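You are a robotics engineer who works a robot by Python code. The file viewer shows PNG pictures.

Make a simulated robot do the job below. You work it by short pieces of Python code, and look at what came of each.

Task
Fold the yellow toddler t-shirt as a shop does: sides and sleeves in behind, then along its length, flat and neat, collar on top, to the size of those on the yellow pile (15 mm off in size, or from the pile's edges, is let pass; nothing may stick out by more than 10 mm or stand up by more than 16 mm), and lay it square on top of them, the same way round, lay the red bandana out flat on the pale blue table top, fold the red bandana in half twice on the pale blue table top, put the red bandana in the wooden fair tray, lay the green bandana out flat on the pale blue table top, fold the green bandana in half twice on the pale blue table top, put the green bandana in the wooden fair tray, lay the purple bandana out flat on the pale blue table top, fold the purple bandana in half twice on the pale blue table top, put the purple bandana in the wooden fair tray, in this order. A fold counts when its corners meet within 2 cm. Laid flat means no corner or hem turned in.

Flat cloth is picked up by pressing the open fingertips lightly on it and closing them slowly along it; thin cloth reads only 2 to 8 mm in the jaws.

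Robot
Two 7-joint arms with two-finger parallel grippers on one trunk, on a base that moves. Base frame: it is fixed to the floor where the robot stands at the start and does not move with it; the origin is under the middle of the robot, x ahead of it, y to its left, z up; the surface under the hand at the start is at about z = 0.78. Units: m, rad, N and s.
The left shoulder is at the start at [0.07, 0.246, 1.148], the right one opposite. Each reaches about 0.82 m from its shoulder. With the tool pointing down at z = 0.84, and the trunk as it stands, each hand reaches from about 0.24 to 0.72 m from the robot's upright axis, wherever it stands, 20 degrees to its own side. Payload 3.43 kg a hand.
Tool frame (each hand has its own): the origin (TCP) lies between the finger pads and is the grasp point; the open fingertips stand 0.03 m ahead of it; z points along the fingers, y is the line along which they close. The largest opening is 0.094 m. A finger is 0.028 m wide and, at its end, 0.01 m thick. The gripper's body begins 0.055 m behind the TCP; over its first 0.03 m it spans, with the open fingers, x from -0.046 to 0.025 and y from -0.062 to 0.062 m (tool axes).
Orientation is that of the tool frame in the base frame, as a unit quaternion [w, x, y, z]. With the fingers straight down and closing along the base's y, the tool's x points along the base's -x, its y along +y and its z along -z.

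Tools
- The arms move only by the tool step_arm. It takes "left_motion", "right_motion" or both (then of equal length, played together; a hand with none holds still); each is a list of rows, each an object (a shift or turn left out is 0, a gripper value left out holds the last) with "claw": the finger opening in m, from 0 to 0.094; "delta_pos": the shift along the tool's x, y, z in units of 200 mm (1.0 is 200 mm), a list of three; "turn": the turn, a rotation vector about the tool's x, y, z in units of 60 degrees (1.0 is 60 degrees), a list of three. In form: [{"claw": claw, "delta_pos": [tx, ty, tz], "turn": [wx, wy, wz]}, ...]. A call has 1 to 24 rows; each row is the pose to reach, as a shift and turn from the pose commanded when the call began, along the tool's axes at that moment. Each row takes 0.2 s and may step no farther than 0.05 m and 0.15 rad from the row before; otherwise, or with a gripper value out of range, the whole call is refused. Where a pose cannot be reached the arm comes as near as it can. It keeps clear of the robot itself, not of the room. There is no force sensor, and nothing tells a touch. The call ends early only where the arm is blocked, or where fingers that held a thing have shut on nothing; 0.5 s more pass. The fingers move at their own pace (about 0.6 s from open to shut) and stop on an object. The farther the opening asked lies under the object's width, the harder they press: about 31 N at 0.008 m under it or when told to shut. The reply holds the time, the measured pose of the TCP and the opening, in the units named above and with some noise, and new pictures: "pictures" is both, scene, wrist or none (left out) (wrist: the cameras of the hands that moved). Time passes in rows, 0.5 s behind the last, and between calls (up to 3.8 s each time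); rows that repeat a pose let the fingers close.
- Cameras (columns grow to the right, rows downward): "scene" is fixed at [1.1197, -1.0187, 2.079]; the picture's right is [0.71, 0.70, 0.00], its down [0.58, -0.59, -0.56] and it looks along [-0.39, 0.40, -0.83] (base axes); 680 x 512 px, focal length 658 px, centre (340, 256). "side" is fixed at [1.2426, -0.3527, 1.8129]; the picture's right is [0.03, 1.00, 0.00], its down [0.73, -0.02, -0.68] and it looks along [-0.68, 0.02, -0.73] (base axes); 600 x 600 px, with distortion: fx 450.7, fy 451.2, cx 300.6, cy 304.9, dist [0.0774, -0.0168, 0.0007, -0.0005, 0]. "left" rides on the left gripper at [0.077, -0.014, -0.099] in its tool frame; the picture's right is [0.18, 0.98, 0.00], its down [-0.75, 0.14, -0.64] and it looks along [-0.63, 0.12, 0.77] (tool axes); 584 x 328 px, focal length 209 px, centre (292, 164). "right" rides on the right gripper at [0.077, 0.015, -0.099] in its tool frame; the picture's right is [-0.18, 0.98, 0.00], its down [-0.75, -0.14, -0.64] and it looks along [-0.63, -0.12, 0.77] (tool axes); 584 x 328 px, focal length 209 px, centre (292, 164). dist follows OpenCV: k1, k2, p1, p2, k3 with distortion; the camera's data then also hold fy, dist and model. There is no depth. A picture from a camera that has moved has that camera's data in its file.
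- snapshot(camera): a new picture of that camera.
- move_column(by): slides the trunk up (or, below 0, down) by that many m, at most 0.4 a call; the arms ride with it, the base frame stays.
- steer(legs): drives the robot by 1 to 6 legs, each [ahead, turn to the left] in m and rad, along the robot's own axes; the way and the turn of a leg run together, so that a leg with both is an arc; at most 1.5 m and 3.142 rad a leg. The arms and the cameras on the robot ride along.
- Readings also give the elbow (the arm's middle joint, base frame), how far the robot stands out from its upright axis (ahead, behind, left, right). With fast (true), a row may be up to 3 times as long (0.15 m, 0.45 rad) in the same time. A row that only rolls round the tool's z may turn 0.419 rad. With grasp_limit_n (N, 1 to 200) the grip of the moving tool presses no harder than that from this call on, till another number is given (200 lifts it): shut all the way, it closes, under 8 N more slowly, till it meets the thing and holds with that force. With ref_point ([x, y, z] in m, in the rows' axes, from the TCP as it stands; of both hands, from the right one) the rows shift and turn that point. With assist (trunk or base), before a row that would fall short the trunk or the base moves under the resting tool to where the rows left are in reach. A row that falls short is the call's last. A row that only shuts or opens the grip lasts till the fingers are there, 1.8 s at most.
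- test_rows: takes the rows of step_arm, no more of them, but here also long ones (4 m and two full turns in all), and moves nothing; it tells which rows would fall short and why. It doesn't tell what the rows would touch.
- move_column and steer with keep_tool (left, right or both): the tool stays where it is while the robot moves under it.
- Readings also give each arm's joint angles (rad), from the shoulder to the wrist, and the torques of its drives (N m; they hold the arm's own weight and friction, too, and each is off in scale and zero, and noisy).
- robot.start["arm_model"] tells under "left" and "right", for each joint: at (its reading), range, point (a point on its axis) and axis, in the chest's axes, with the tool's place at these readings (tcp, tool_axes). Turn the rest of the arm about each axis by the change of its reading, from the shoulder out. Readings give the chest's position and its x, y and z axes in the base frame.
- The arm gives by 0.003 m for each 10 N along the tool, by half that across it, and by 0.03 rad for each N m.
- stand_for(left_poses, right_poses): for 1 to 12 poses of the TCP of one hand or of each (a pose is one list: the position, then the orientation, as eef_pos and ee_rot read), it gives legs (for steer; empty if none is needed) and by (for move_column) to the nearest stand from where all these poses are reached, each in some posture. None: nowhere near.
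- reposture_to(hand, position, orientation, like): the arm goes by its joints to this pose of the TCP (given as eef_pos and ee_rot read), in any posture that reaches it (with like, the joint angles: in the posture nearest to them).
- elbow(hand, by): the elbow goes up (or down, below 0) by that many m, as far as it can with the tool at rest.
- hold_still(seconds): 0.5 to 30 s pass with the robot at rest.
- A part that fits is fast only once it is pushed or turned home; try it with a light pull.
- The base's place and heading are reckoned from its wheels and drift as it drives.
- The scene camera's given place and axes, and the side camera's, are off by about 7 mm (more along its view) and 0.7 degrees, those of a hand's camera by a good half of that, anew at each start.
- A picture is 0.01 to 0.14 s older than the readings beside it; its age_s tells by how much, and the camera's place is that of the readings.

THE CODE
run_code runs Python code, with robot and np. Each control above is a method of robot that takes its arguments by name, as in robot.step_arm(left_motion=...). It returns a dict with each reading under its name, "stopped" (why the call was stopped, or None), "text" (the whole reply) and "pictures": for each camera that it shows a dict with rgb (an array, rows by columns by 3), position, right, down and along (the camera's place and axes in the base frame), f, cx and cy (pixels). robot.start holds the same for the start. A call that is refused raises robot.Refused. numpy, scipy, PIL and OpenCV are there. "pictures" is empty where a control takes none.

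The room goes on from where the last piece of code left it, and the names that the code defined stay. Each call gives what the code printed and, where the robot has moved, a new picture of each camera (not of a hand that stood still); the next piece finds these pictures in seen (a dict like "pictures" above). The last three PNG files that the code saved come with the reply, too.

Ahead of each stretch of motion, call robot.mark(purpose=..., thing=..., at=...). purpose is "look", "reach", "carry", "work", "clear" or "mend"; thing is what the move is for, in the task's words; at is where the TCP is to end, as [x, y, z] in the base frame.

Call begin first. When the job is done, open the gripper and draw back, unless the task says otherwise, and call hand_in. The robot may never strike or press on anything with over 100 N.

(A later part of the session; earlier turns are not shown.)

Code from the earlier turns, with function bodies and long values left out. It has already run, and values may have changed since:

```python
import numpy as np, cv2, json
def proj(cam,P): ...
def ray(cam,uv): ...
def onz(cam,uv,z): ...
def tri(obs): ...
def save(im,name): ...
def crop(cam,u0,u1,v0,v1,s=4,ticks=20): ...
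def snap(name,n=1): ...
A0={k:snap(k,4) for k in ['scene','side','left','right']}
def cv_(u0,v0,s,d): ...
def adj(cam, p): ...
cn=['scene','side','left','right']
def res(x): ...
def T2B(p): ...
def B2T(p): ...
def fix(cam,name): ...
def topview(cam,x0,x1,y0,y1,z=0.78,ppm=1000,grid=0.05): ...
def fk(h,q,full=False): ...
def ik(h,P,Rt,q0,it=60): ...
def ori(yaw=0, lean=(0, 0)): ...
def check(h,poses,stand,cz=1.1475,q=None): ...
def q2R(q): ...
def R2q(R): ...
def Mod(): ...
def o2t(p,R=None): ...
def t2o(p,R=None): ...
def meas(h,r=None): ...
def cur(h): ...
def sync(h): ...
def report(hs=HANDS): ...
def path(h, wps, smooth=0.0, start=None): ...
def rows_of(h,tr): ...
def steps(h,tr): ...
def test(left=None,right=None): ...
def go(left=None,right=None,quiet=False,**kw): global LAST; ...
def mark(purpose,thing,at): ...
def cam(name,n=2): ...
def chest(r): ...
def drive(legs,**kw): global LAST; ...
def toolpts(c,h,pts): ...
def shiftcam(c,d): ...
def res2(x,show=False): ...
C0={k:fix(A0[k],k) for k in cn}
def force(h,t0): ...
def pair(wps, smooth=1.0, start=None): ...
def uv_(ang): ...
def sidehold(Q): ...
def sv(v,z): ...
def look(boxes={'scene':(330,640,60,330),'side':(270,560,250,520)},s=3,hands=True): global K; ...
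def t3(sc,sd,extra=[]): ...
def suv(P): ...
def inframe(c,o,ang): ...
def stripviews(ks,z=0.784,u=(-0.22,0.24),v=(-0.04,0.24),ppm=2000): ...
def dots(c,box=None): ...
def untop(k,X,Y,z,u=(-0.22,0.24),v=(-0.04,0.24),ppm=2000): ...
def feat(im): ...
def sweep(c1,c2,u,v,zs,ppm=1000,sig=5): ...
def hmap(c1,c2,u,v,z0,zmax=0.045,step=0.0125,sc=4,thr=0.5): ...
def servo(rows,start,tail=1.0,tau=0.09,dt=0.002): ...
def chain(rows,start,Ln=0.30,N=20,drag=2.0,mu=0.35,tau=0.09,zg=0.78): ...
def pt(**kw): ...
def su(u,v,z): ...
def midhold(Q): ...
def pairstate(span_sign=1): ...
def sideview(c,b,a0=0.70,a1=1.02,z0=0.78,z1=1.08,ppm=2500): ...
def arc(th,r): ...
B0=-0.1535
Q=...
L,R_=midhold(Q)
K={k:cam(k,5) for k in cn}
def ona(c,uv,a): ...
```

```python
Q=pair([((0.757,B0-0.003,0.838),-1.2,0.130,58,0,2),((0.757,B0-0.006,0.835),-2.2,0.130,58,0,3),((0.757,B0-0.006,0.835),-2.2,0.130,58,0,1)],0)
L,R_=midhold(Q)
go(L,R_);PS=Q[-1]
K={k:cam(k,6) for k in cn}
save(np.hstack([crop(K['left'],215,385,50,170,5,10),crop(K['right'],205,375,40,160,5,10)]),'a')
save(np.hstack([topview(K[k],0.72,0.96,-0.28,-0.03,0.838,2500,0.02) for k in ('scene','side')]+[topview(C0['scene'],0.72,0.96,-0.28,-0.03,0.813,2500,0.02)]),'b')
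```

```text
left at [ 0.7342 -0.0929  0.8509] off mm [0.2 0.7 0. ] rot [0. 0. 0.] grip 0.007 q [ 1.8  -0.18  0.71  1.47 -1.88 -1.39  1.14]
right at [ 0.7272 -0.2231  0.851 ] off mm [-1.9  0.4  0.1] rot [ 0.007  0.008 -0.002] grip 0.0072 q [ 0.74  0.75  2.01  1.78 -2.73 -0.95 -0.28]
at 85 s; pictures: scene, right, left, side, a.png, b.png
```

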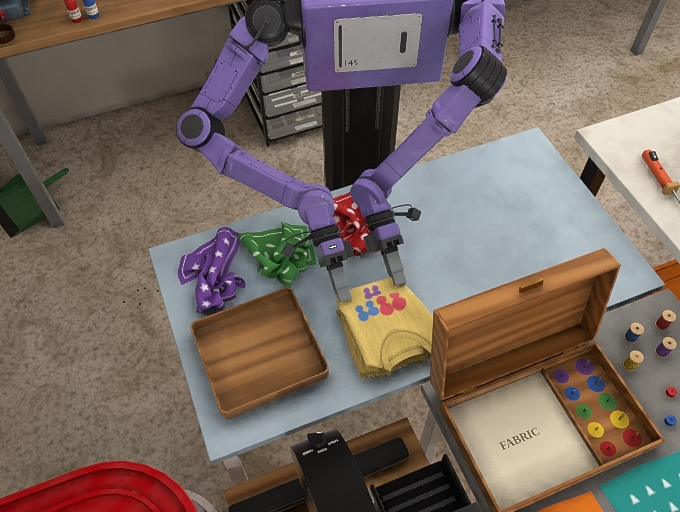

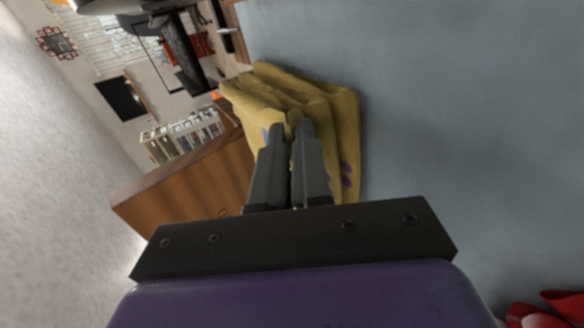

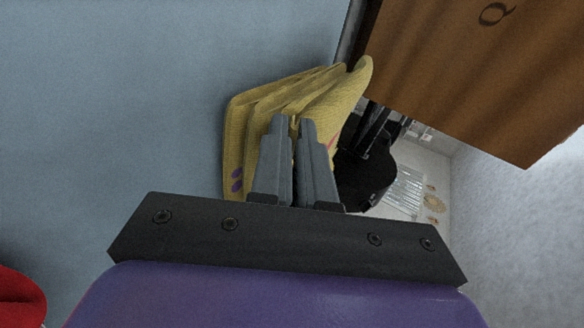

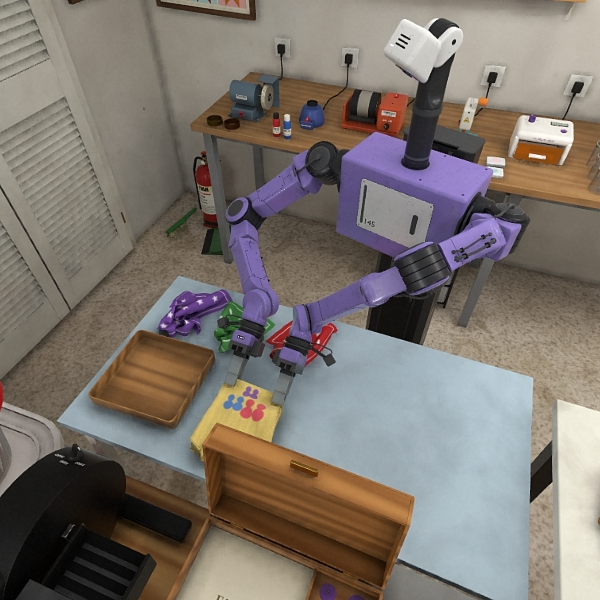

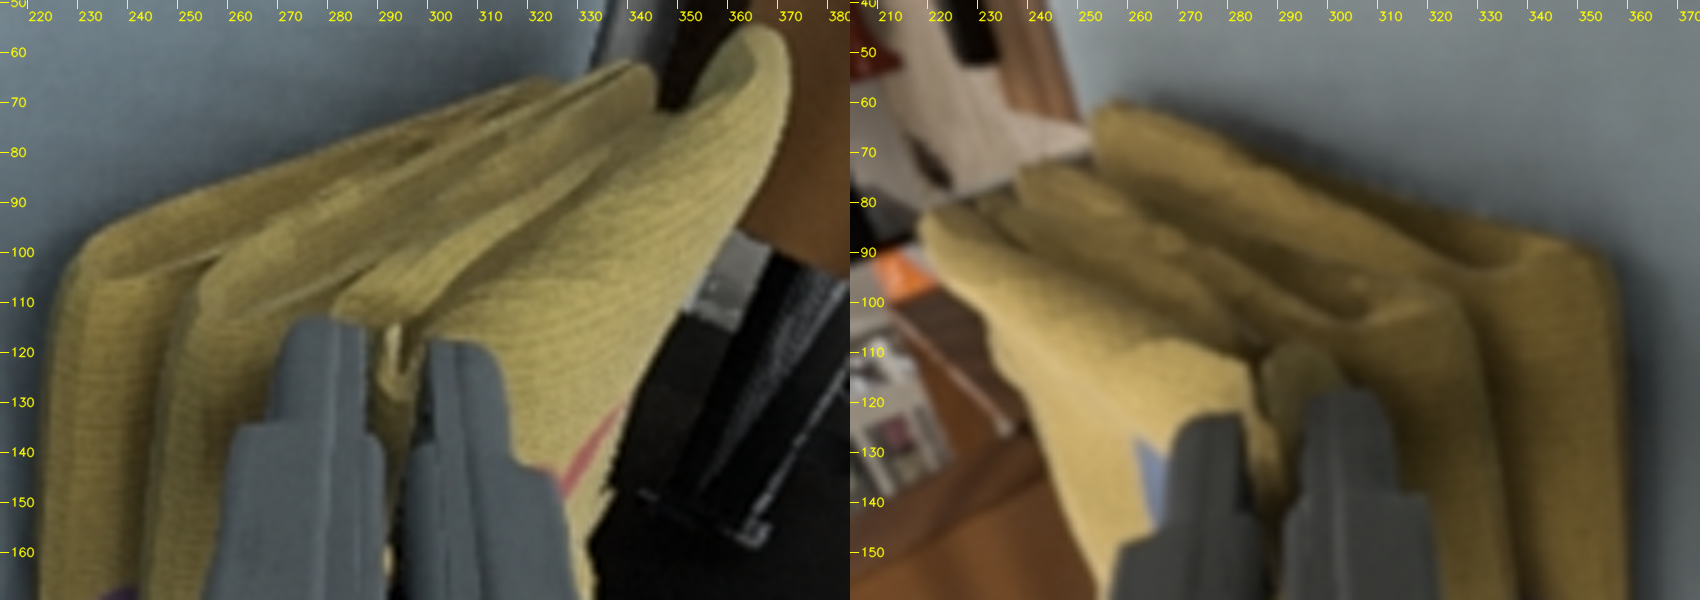

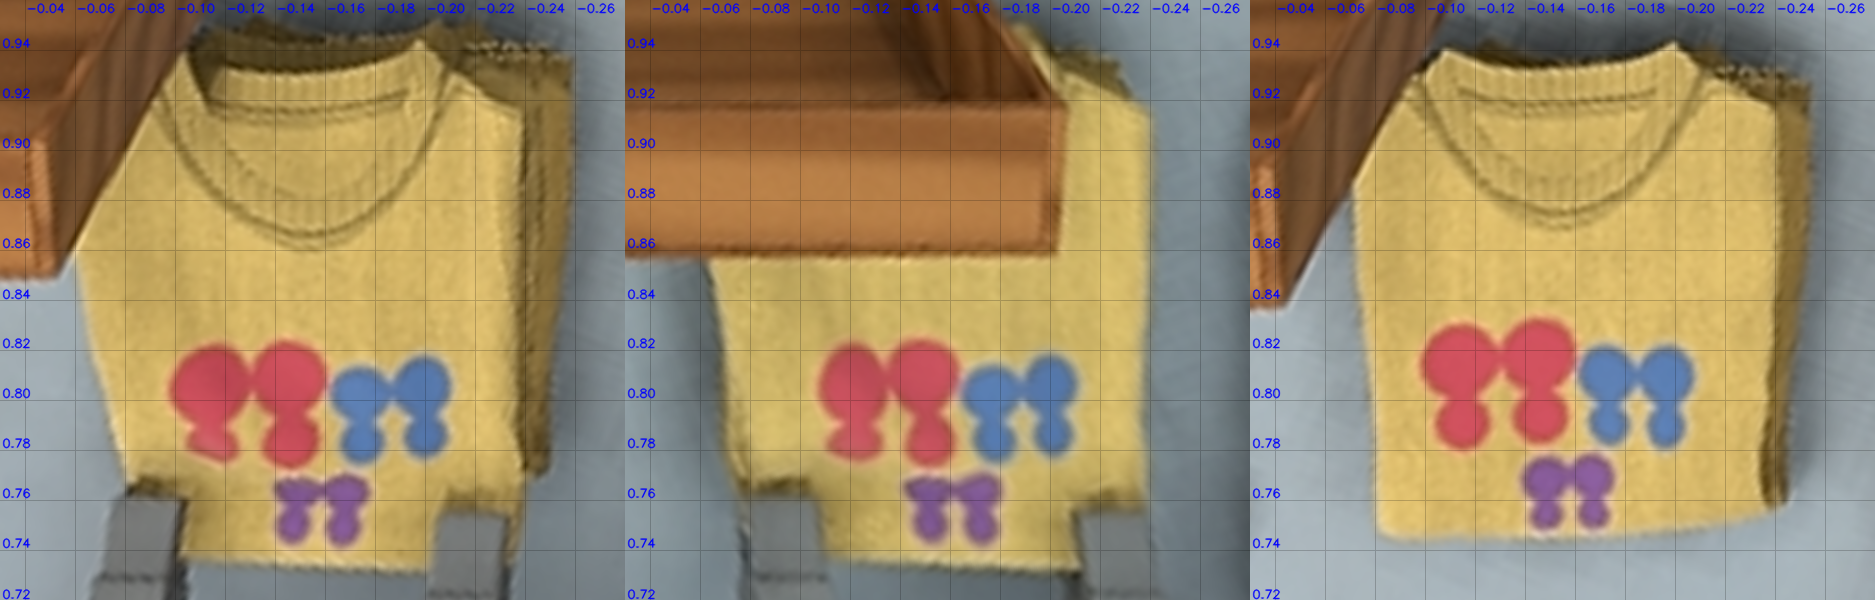

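```python
def arcb(th,r,db): return (0.918-r*np.sin(np.radians(th)),B0+db,0.812+r*np.cos(np.radians(th)))
Q=pair([(arcb(62,0.158,-0.005),0,0.130,56,0,3),(arcb(40,0.155,-0.007),0,0.130,55,0,3),(arcb(18,0.158,-0.011),-0.5,0.130,55,0,3),(arcb(30,0.154,-0.011),-0.5,0.130,55,0,2),(arcb(45,0.151,-0.010),-0.5,0.130,55,0,2),
        ((0.784,B0-0.008,0.892),0,0.130,55,0,2),((0.766,B0-0.005,0.862),0,0.130,56,0,3),((0.757,B0-0.003,0.835),0,0.130,58,0,5),((0.757,B0-0.003,0.835),0,0.130,58,0,1)],0.5)
L,R_=midhold(Q);print(len(L),steps('left',L))
mark('mend','yellow toddler t-shirt',L[-1][0])
go(L,R_);PS=Q[-1]
K={k:cam(k,6) for k in cn}
save(np.hstack([crop(K['left'],215,385,50,170,5,10),crop(K['right'],205,375,40,160,5,10)]),'a')
save(np.hstack([topview(K[k],0.72,0.96,-0.28,-0.03,0.838,2500,0.02) for k in ('scene','side')]+[hmap(K['scene'],K['side'],(0.72,0.87),(-0.25,-0.05),0.815)]),'b')
```

```text
24 [0.02  0.017]
left at [ 0.7313 -0.0911  0.8514] off mm [-0.3  0.4  0.5] rot [ 0.007 -0.001 -0.002] grip 0.007 q [ 1.8  -0.2   0.71  1.46 -1.83 -1.42  1.16]
right at [ 0.7295 -0.2212  0.8506] off mm [-2.1  0.3 -0.3] rot [ 0.003  0.003 -0.005] grip 0.0072 q [ 0.74  0.75  2.02  1.77 -2.72 -0.9  -0.34]
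at 91 s; pictures: scene, side, a.png
```

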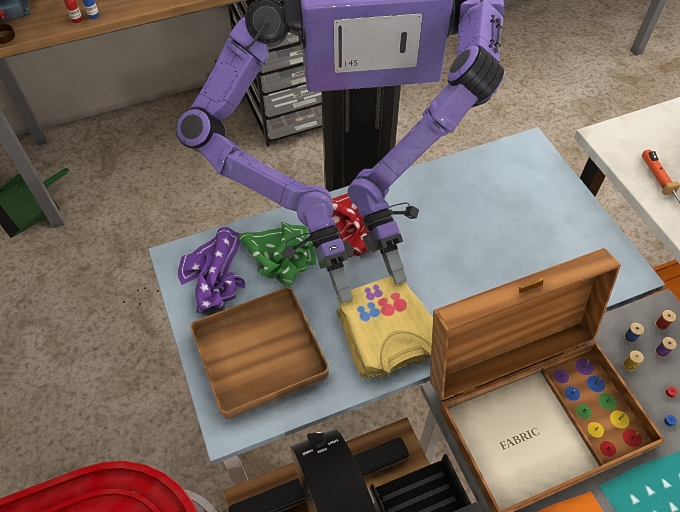

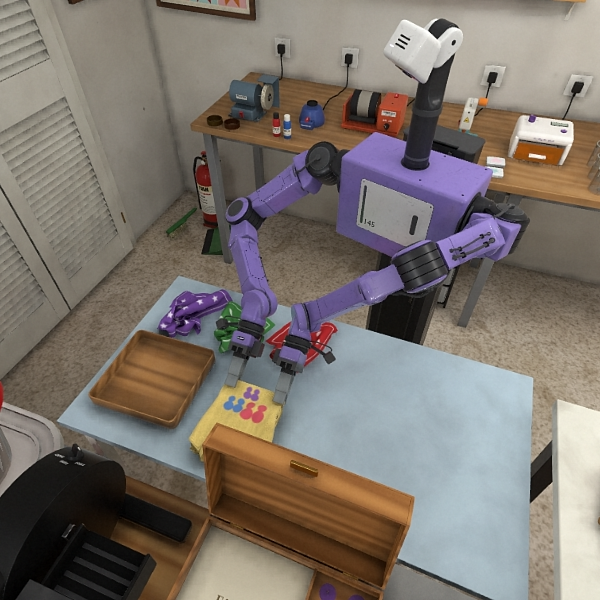

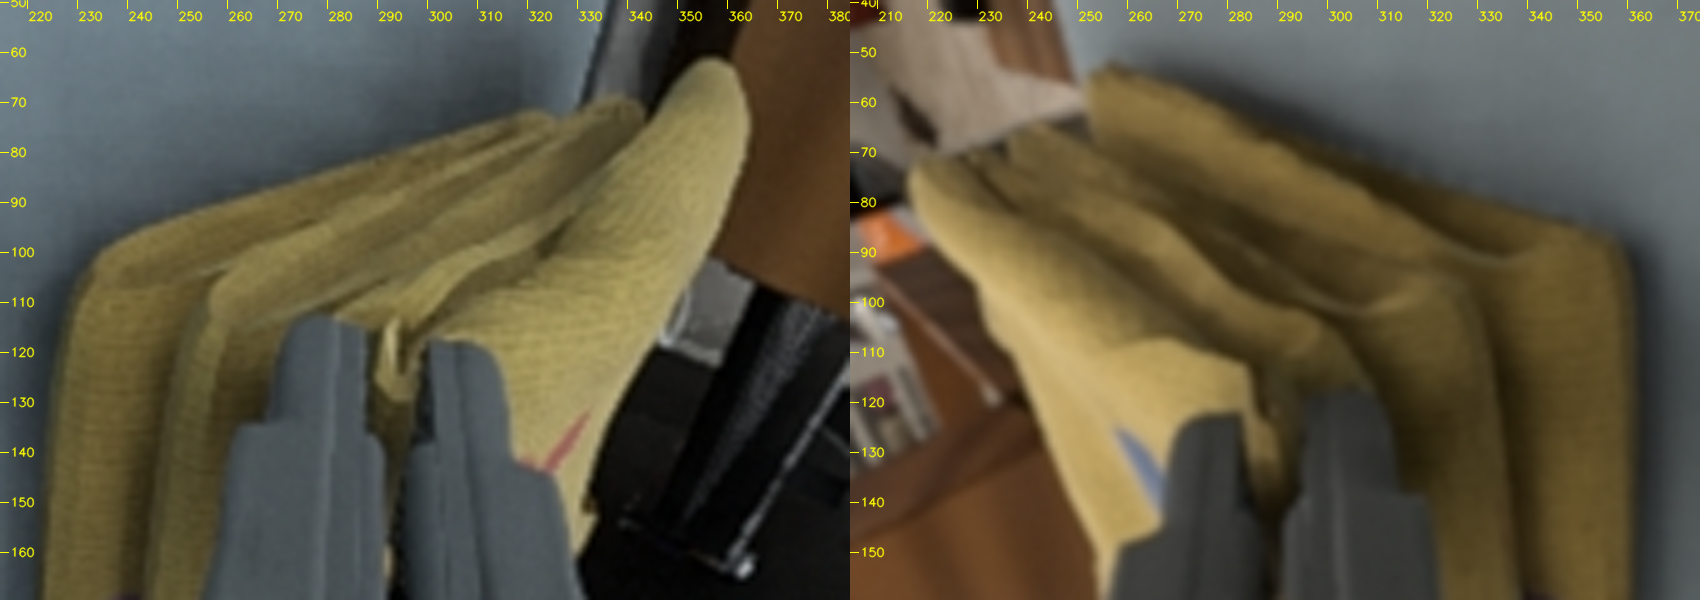

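```python
for a in(0.915,):print(np.round(ona(K['left'],(358,61.5),a),4),np.round(ona(K['right'],(217,74),a),4))
ims=[topview(K[k],0.72,0.96,-0.28,-0.03,0.838,2500,0.02) for k in ('scene','side')]
save(np.hstack(ims),'b2')
save(hmap(K['scene'],K['side'],(0.72,0.87),(-0.25,-0.05),0.815),'c2')
```

```text
[ 0.915  -0.0618  0.8265] [ 0.915  -0.2418  0.8375]
at 91 s; pictures: b2.png, c2.png
```

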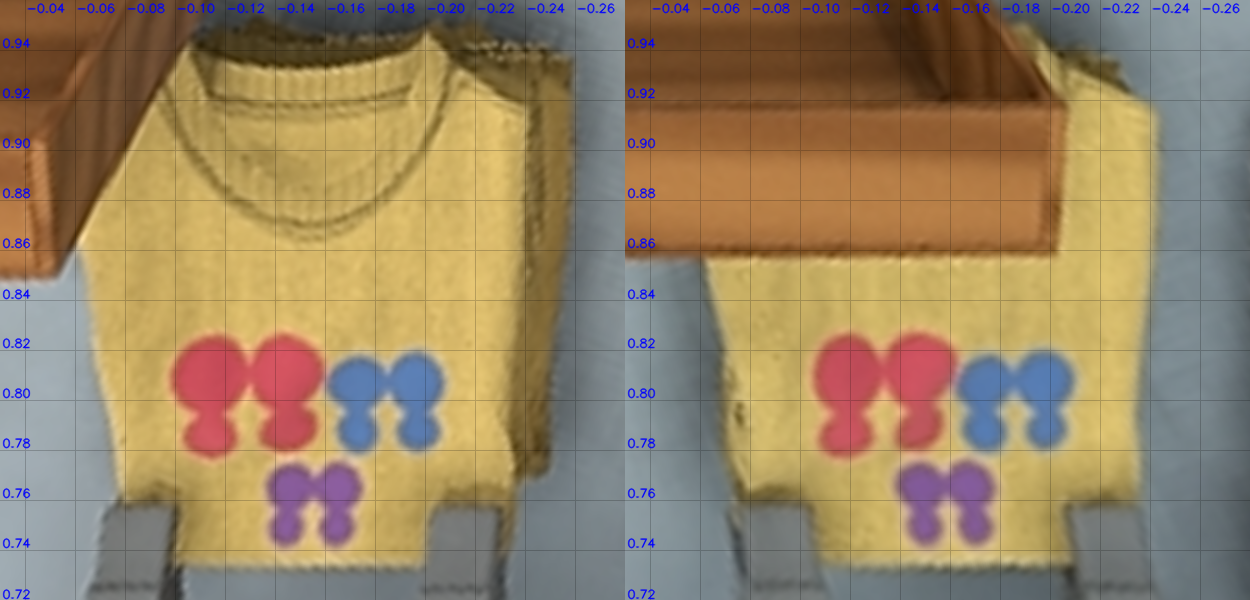

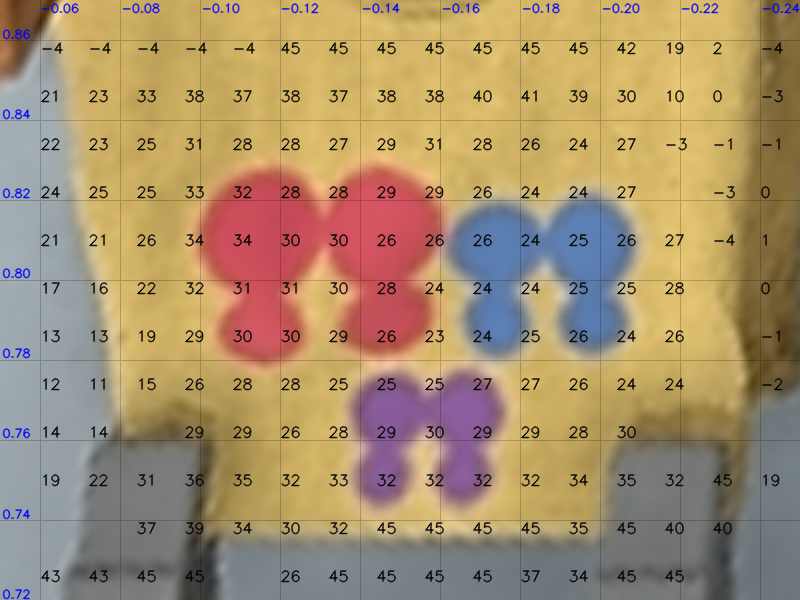

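```python
b_=B0-0.003
Q=pair([((0.757,b_,0.835),0,0.130,58,0.022,1),((0.728,b_,0.847),0,0.130,58,0.022,5),((0.715,b_,0.875),0,0.135,50,0.022,3),((0.73,b_,0.93),0,0.16,32,0.022,4)],0)
L,R_=midhold(Q)
mark('clear','yellow toddler t-shirt',L[-1][0])
go(L,R_);PS=Q[-1]
K={k:cam(k,6) for k in cn}
save(np.hstack([topview(K[k],0.71,0.97,-0.28,-0.03,0.836,2400,0.02) for k in ('scene','left','right')]),'a')
save(hmap(K['scene'],K['side'],(0.72,0.87),(-0.25,-0.05),0.815),'c')
save(np.hstack([crop(K['left'],270,450,0,180,5,10),crop(K['right'],130,310,0,180,5,10)]),'b')
```

```text
left at [ 0.7141 -0.0768  0.9556] off mm [ 0.  -0.3  0.2] rot [ 0.005  0.001 -0.001] grip 0.022 q [ 2.    0.1   1.02  1.58 -1.32 -1.37  0.6 ]
right at [ 0.7129 -0.2376  0.9554] off mm [-1.2 -1.1 -0. ] rot [ 0.002  0.003 -0.   ] grip 0.0223 q [ 1.1   0.75  2.05  1.77 -1.73 -1.58 -0.47]
at 99 s; pictures: scene, right, left, side, a.png, c.png, b.png
```

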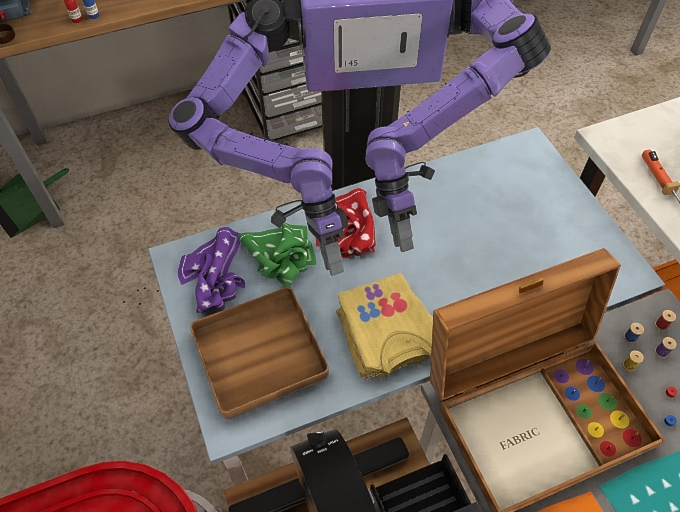

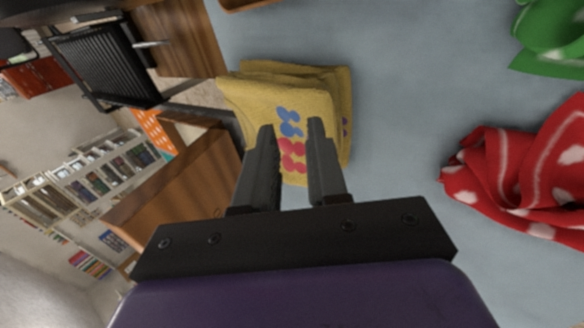

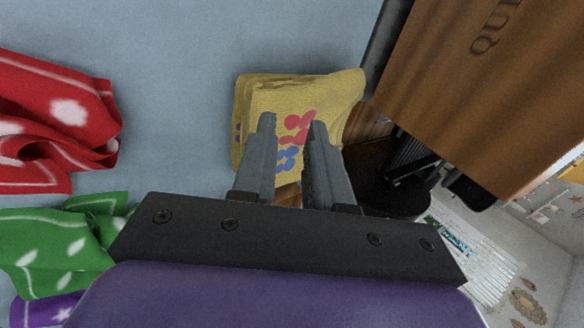

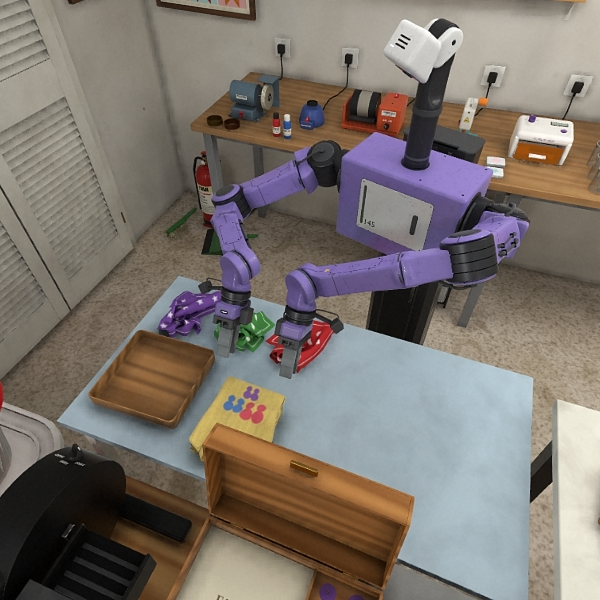

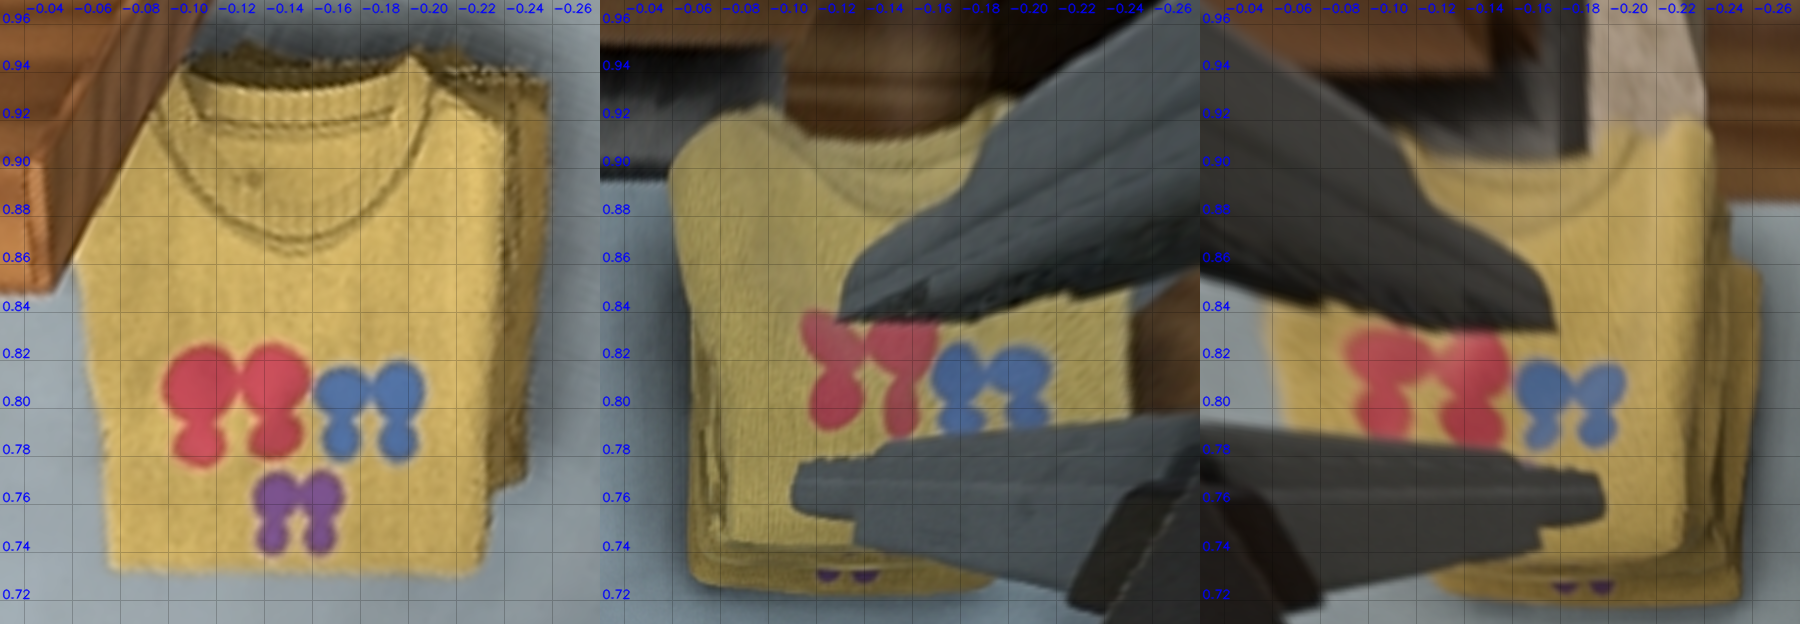

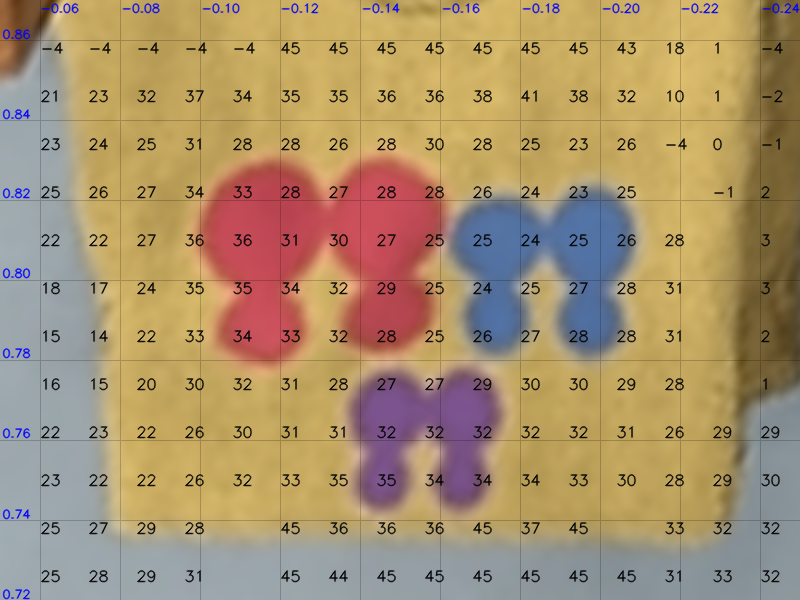

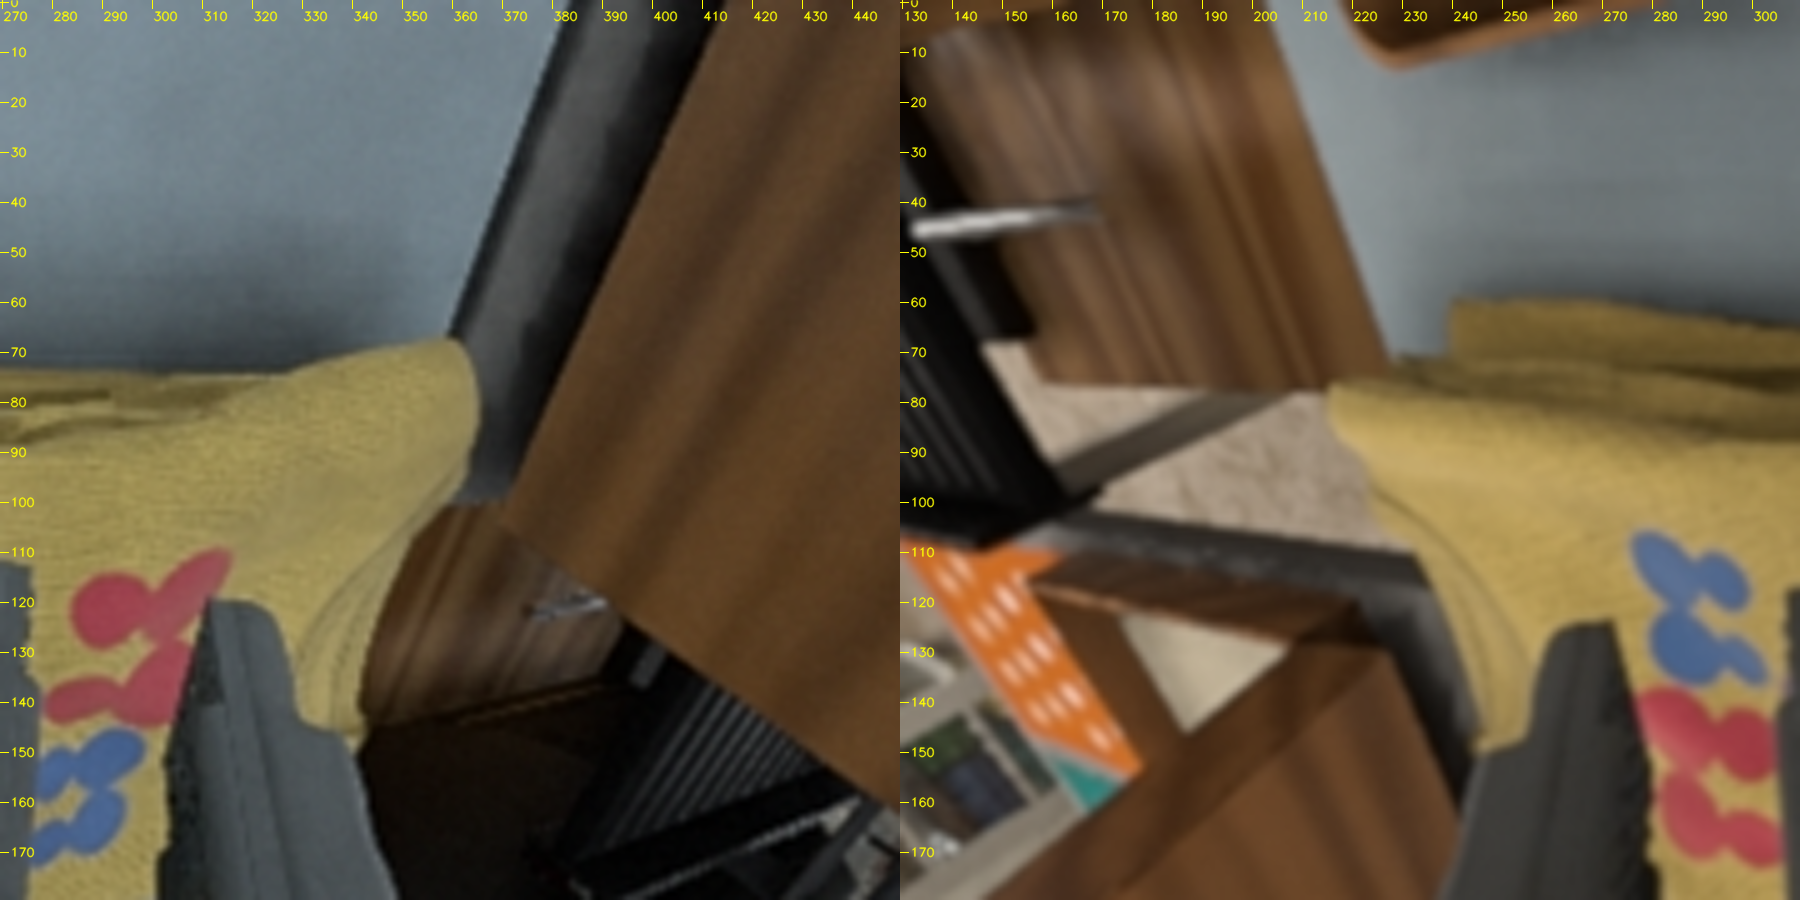

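```python
def tip(p,R): return np.array(p,float)-0.03*R[:,2]
Rl=ori(-90,(36,0))
L=path('left',[(tip((0.85,-0.032,0.885),Rl),Rl,0.0,6),(tip((0.885,-0.032,0.826),Rl),None,None,4),(tip((0.885,-0.042,0.824),Rl),None,None,2),(tip((0.885,-0.070,0.824),Rl),None,None,6),(None,None,None,1)],0.6)
test(L)
mark('mend','yellow toddler t-shirt',L[-1][0])
go(L)
K={k:cam(k,5) for k in cn}
save(np.hstack([topview(K[k],0.71,0.97,-0.28,-0.03,0.836,2400,0.02) for k in ('scene','left','right')]),'a')
save(crop(K['left'],130,450,50,210,5,10),'b')
```

```text
{'left': (19, [0.022, 0.012])}
every row is in reach
left at [ 0.8668 -0.0689  0.8487] off mm [-0.6  1.1  0.4] rot [ 0.001 -0.002  0.002] grip 0.0 q [ 1.58 -0.04  0.94  0.84 -1.52 -1.06  0.14]
at 103 s; pictures: scene, left, side, a.png, b.png
```

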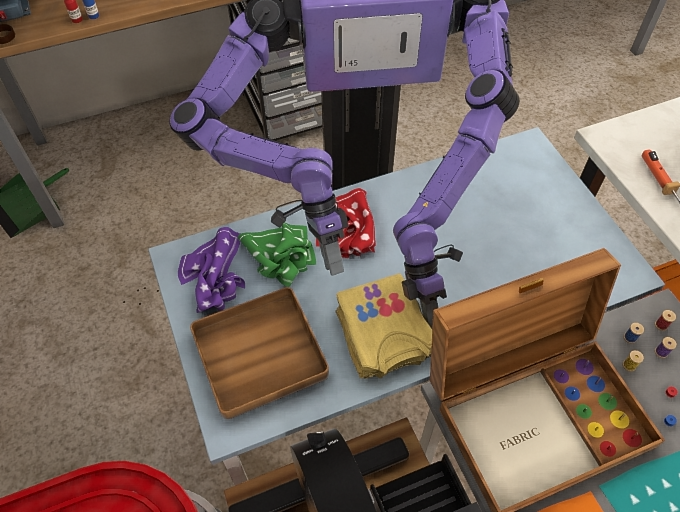

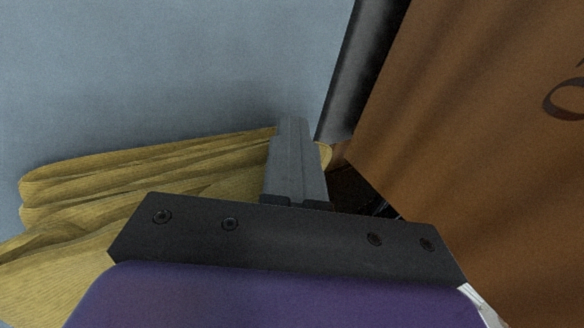

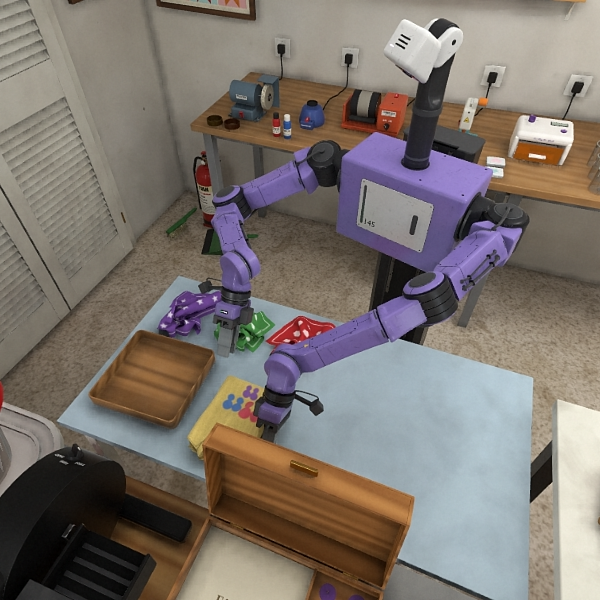

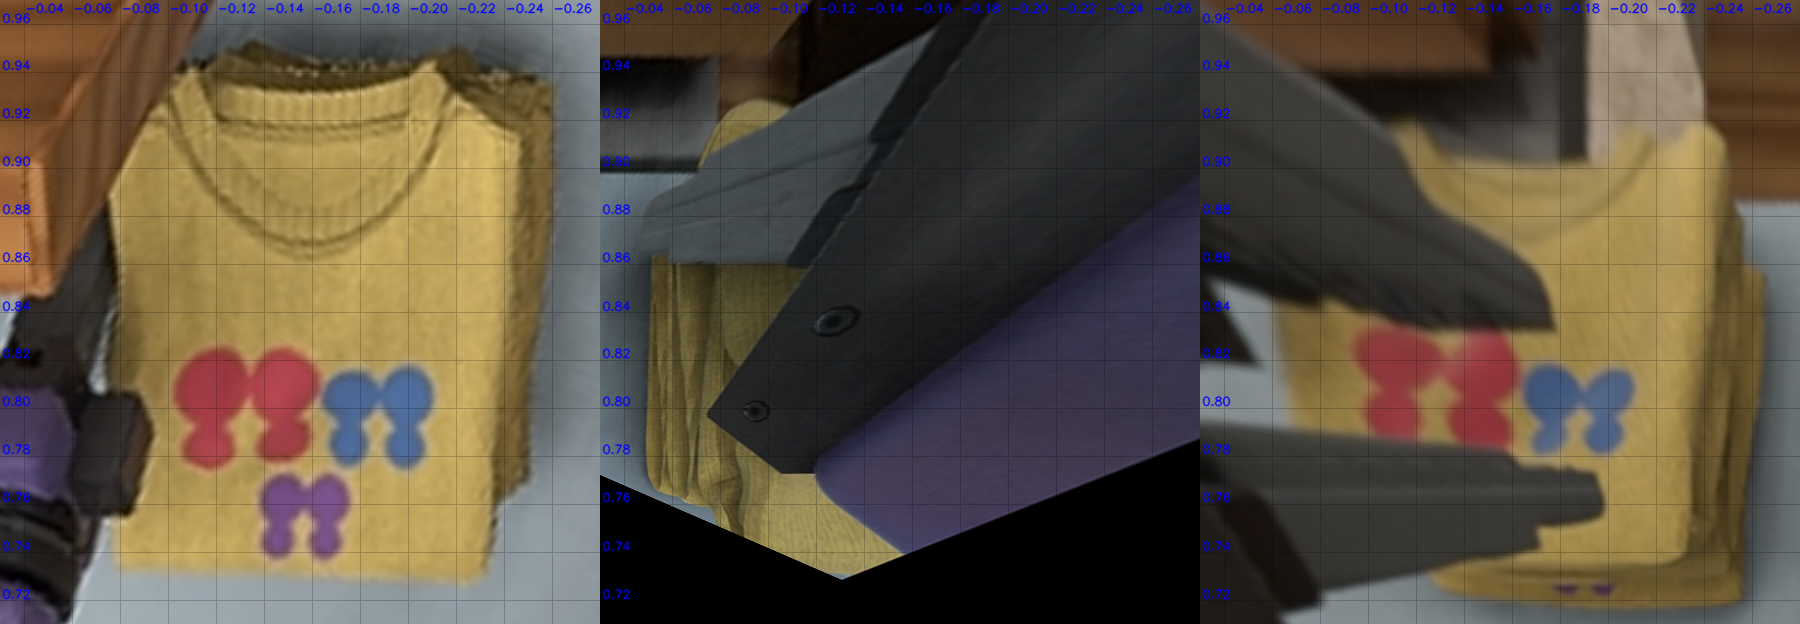

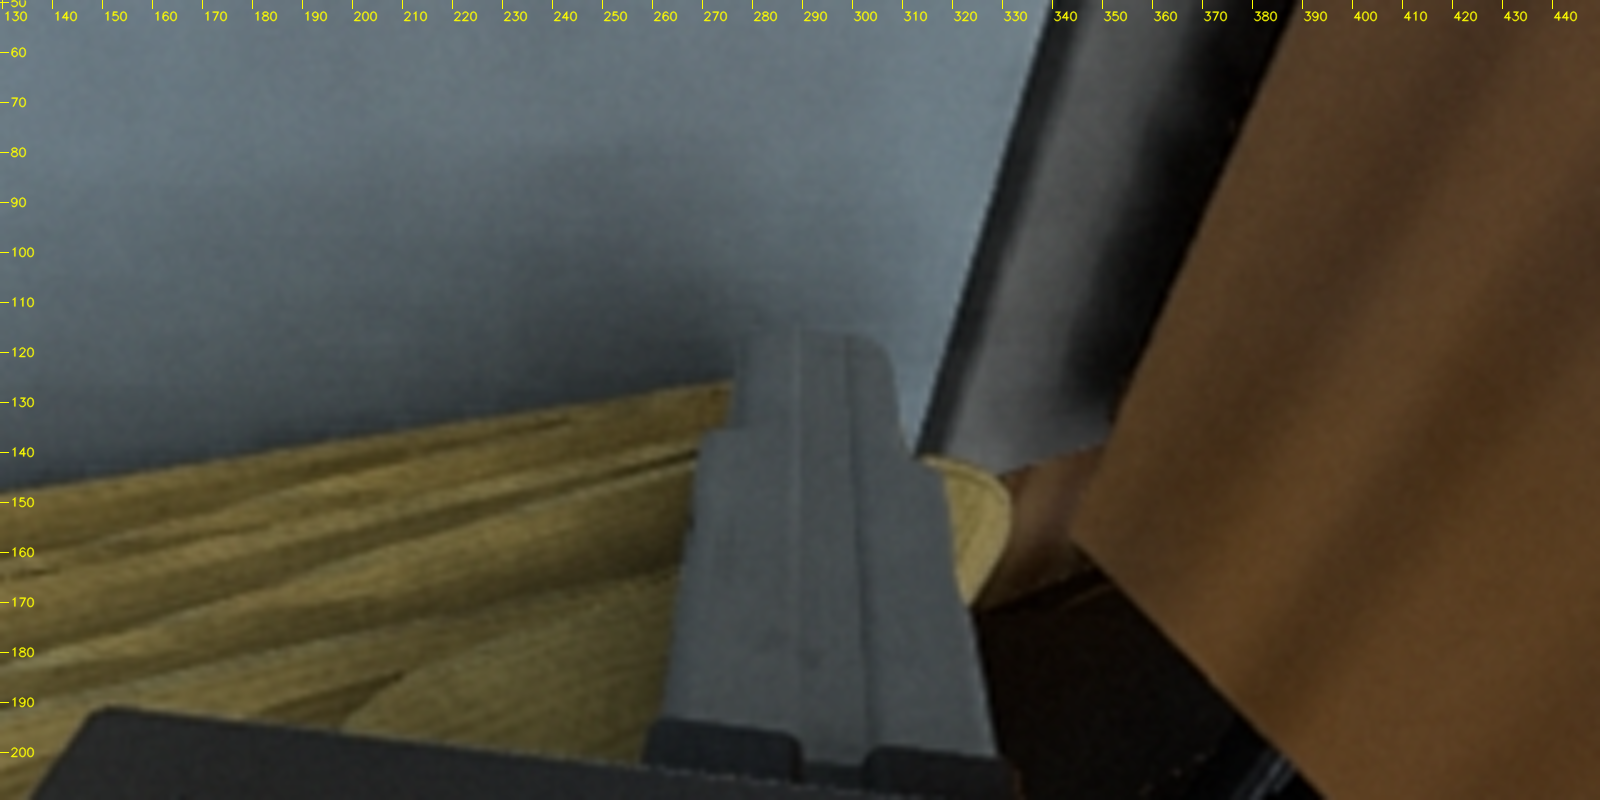

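```python
Rl2=ori(-90,(25,0))
L=path('left',[(tip((0.885,-0.045,0.825),Rl),None,None,4),(tip((0.85,-0.04,0.87),Rl),None,0.02,3),(tip((0.80,-0.07,0.91),Rl2),Rl2,0.06,4)],0.6)
mark('clear','yellow toddler t-shirt',L[-1][0])
go(L)
K={k:cam(k,6) for k in cn}
save(np.hstack([topview(K[k],0.71,0.97,-0.28,-0.03,0.836,2400,0.02) for k in ('scene','left','right')]),'a')
save(crop(K['left'],180,430,20,190,6,10),'b')
```

```text
left at [ 0.7874 -0.0704  0.9375] off mm [ 0.1 -0.4  0.3] rot [ 0.006 -0.    -0.002] grip 0.0594 q [ 1.84  0.11  1.06  1.24 -1.22 -1.34  0.24]
at 106 s; pictures: scene, left, side, a.png, b.png
```

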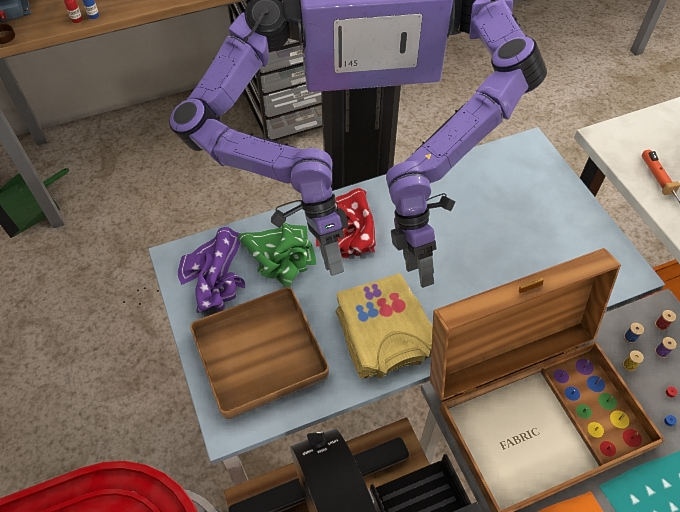

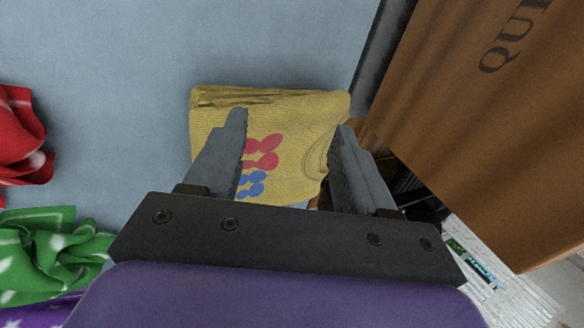

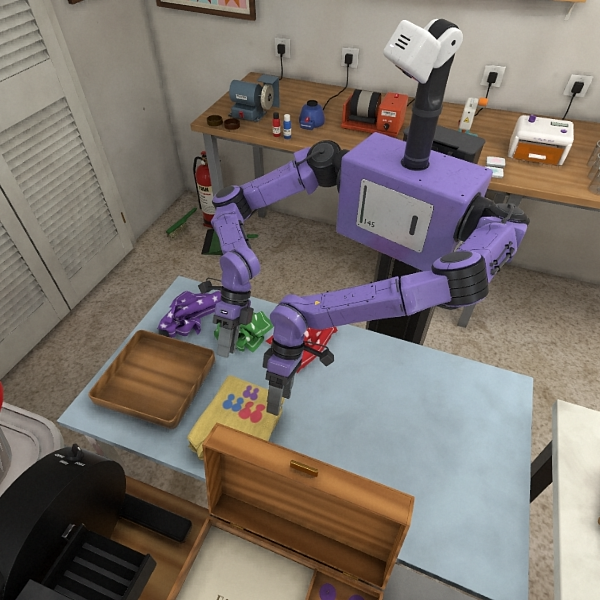

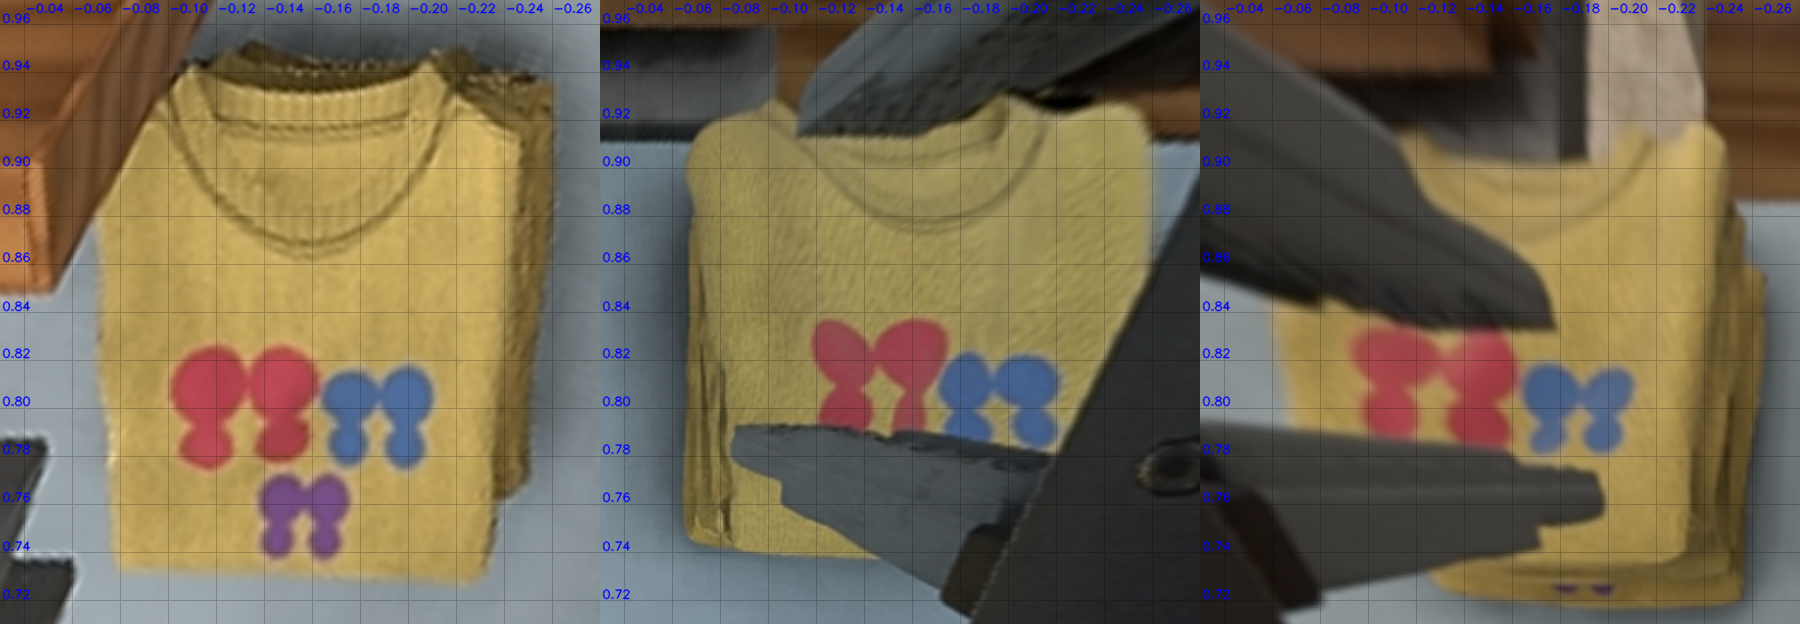

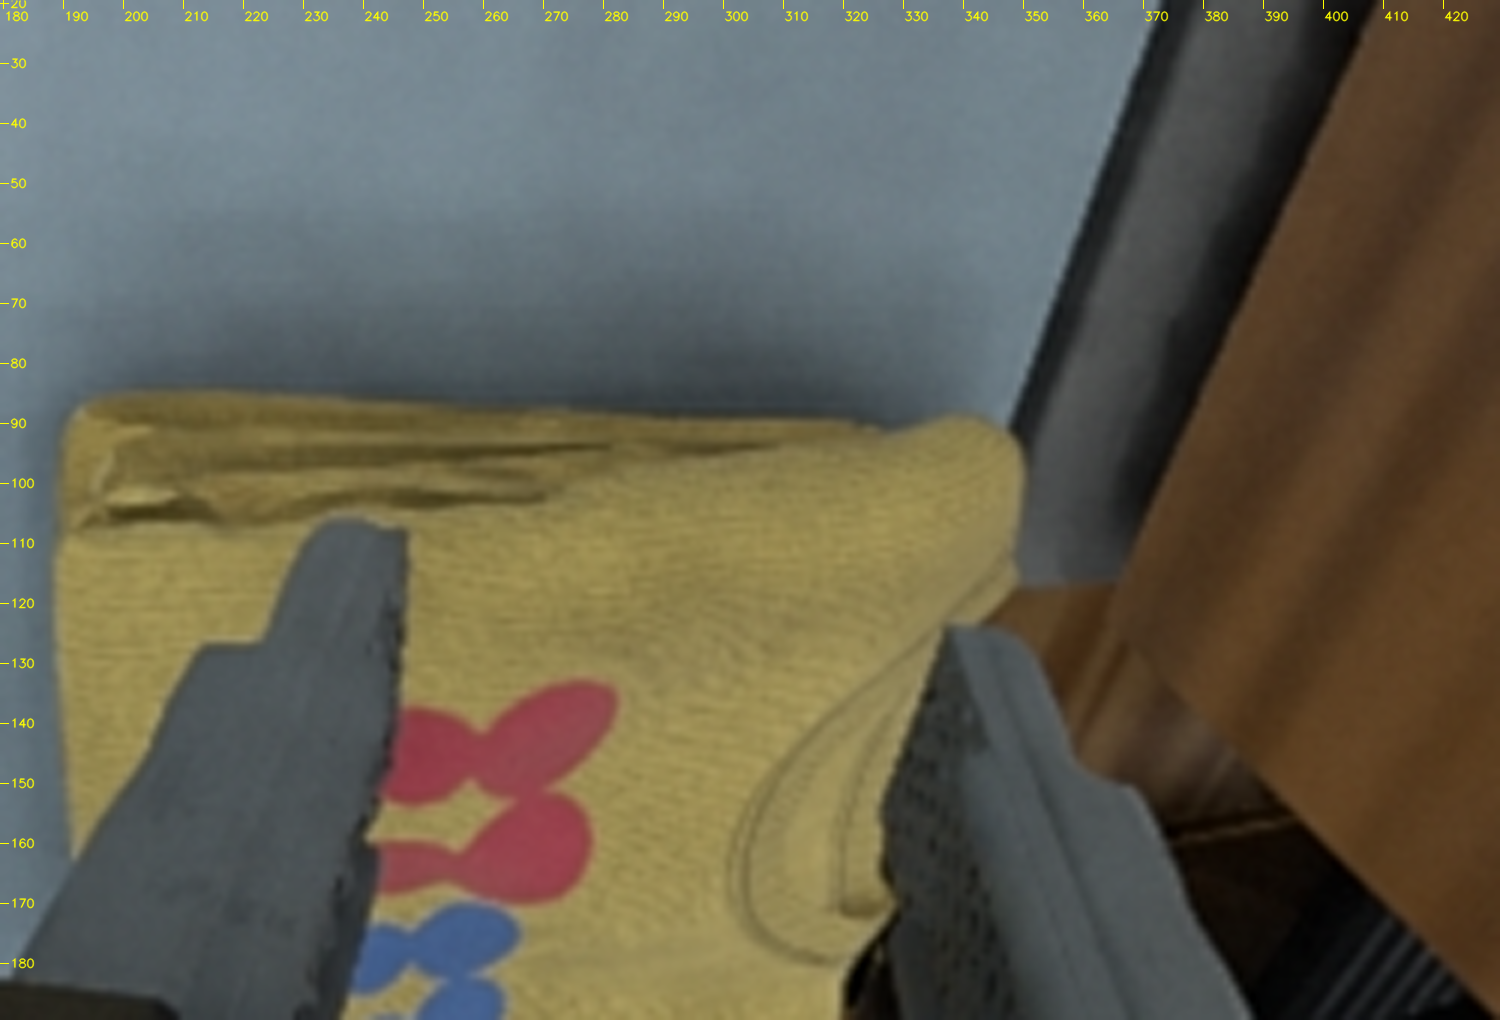

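```python
R0c=fix(A0['right'],'right')
save(np.hstack([topview(c,0.40,0.66,-0.25,0.0,0.783,2400,0.02) for c in (C0['scene'],C0['side'],R0c)]),'a')
save(hmap(C0['scene'],C0['side'],(0.40,0.66),(-0.25,0.0),0.778,zmax=0.07),'b')
```

```text
at 106 s; pictures: a.png, b.png
```

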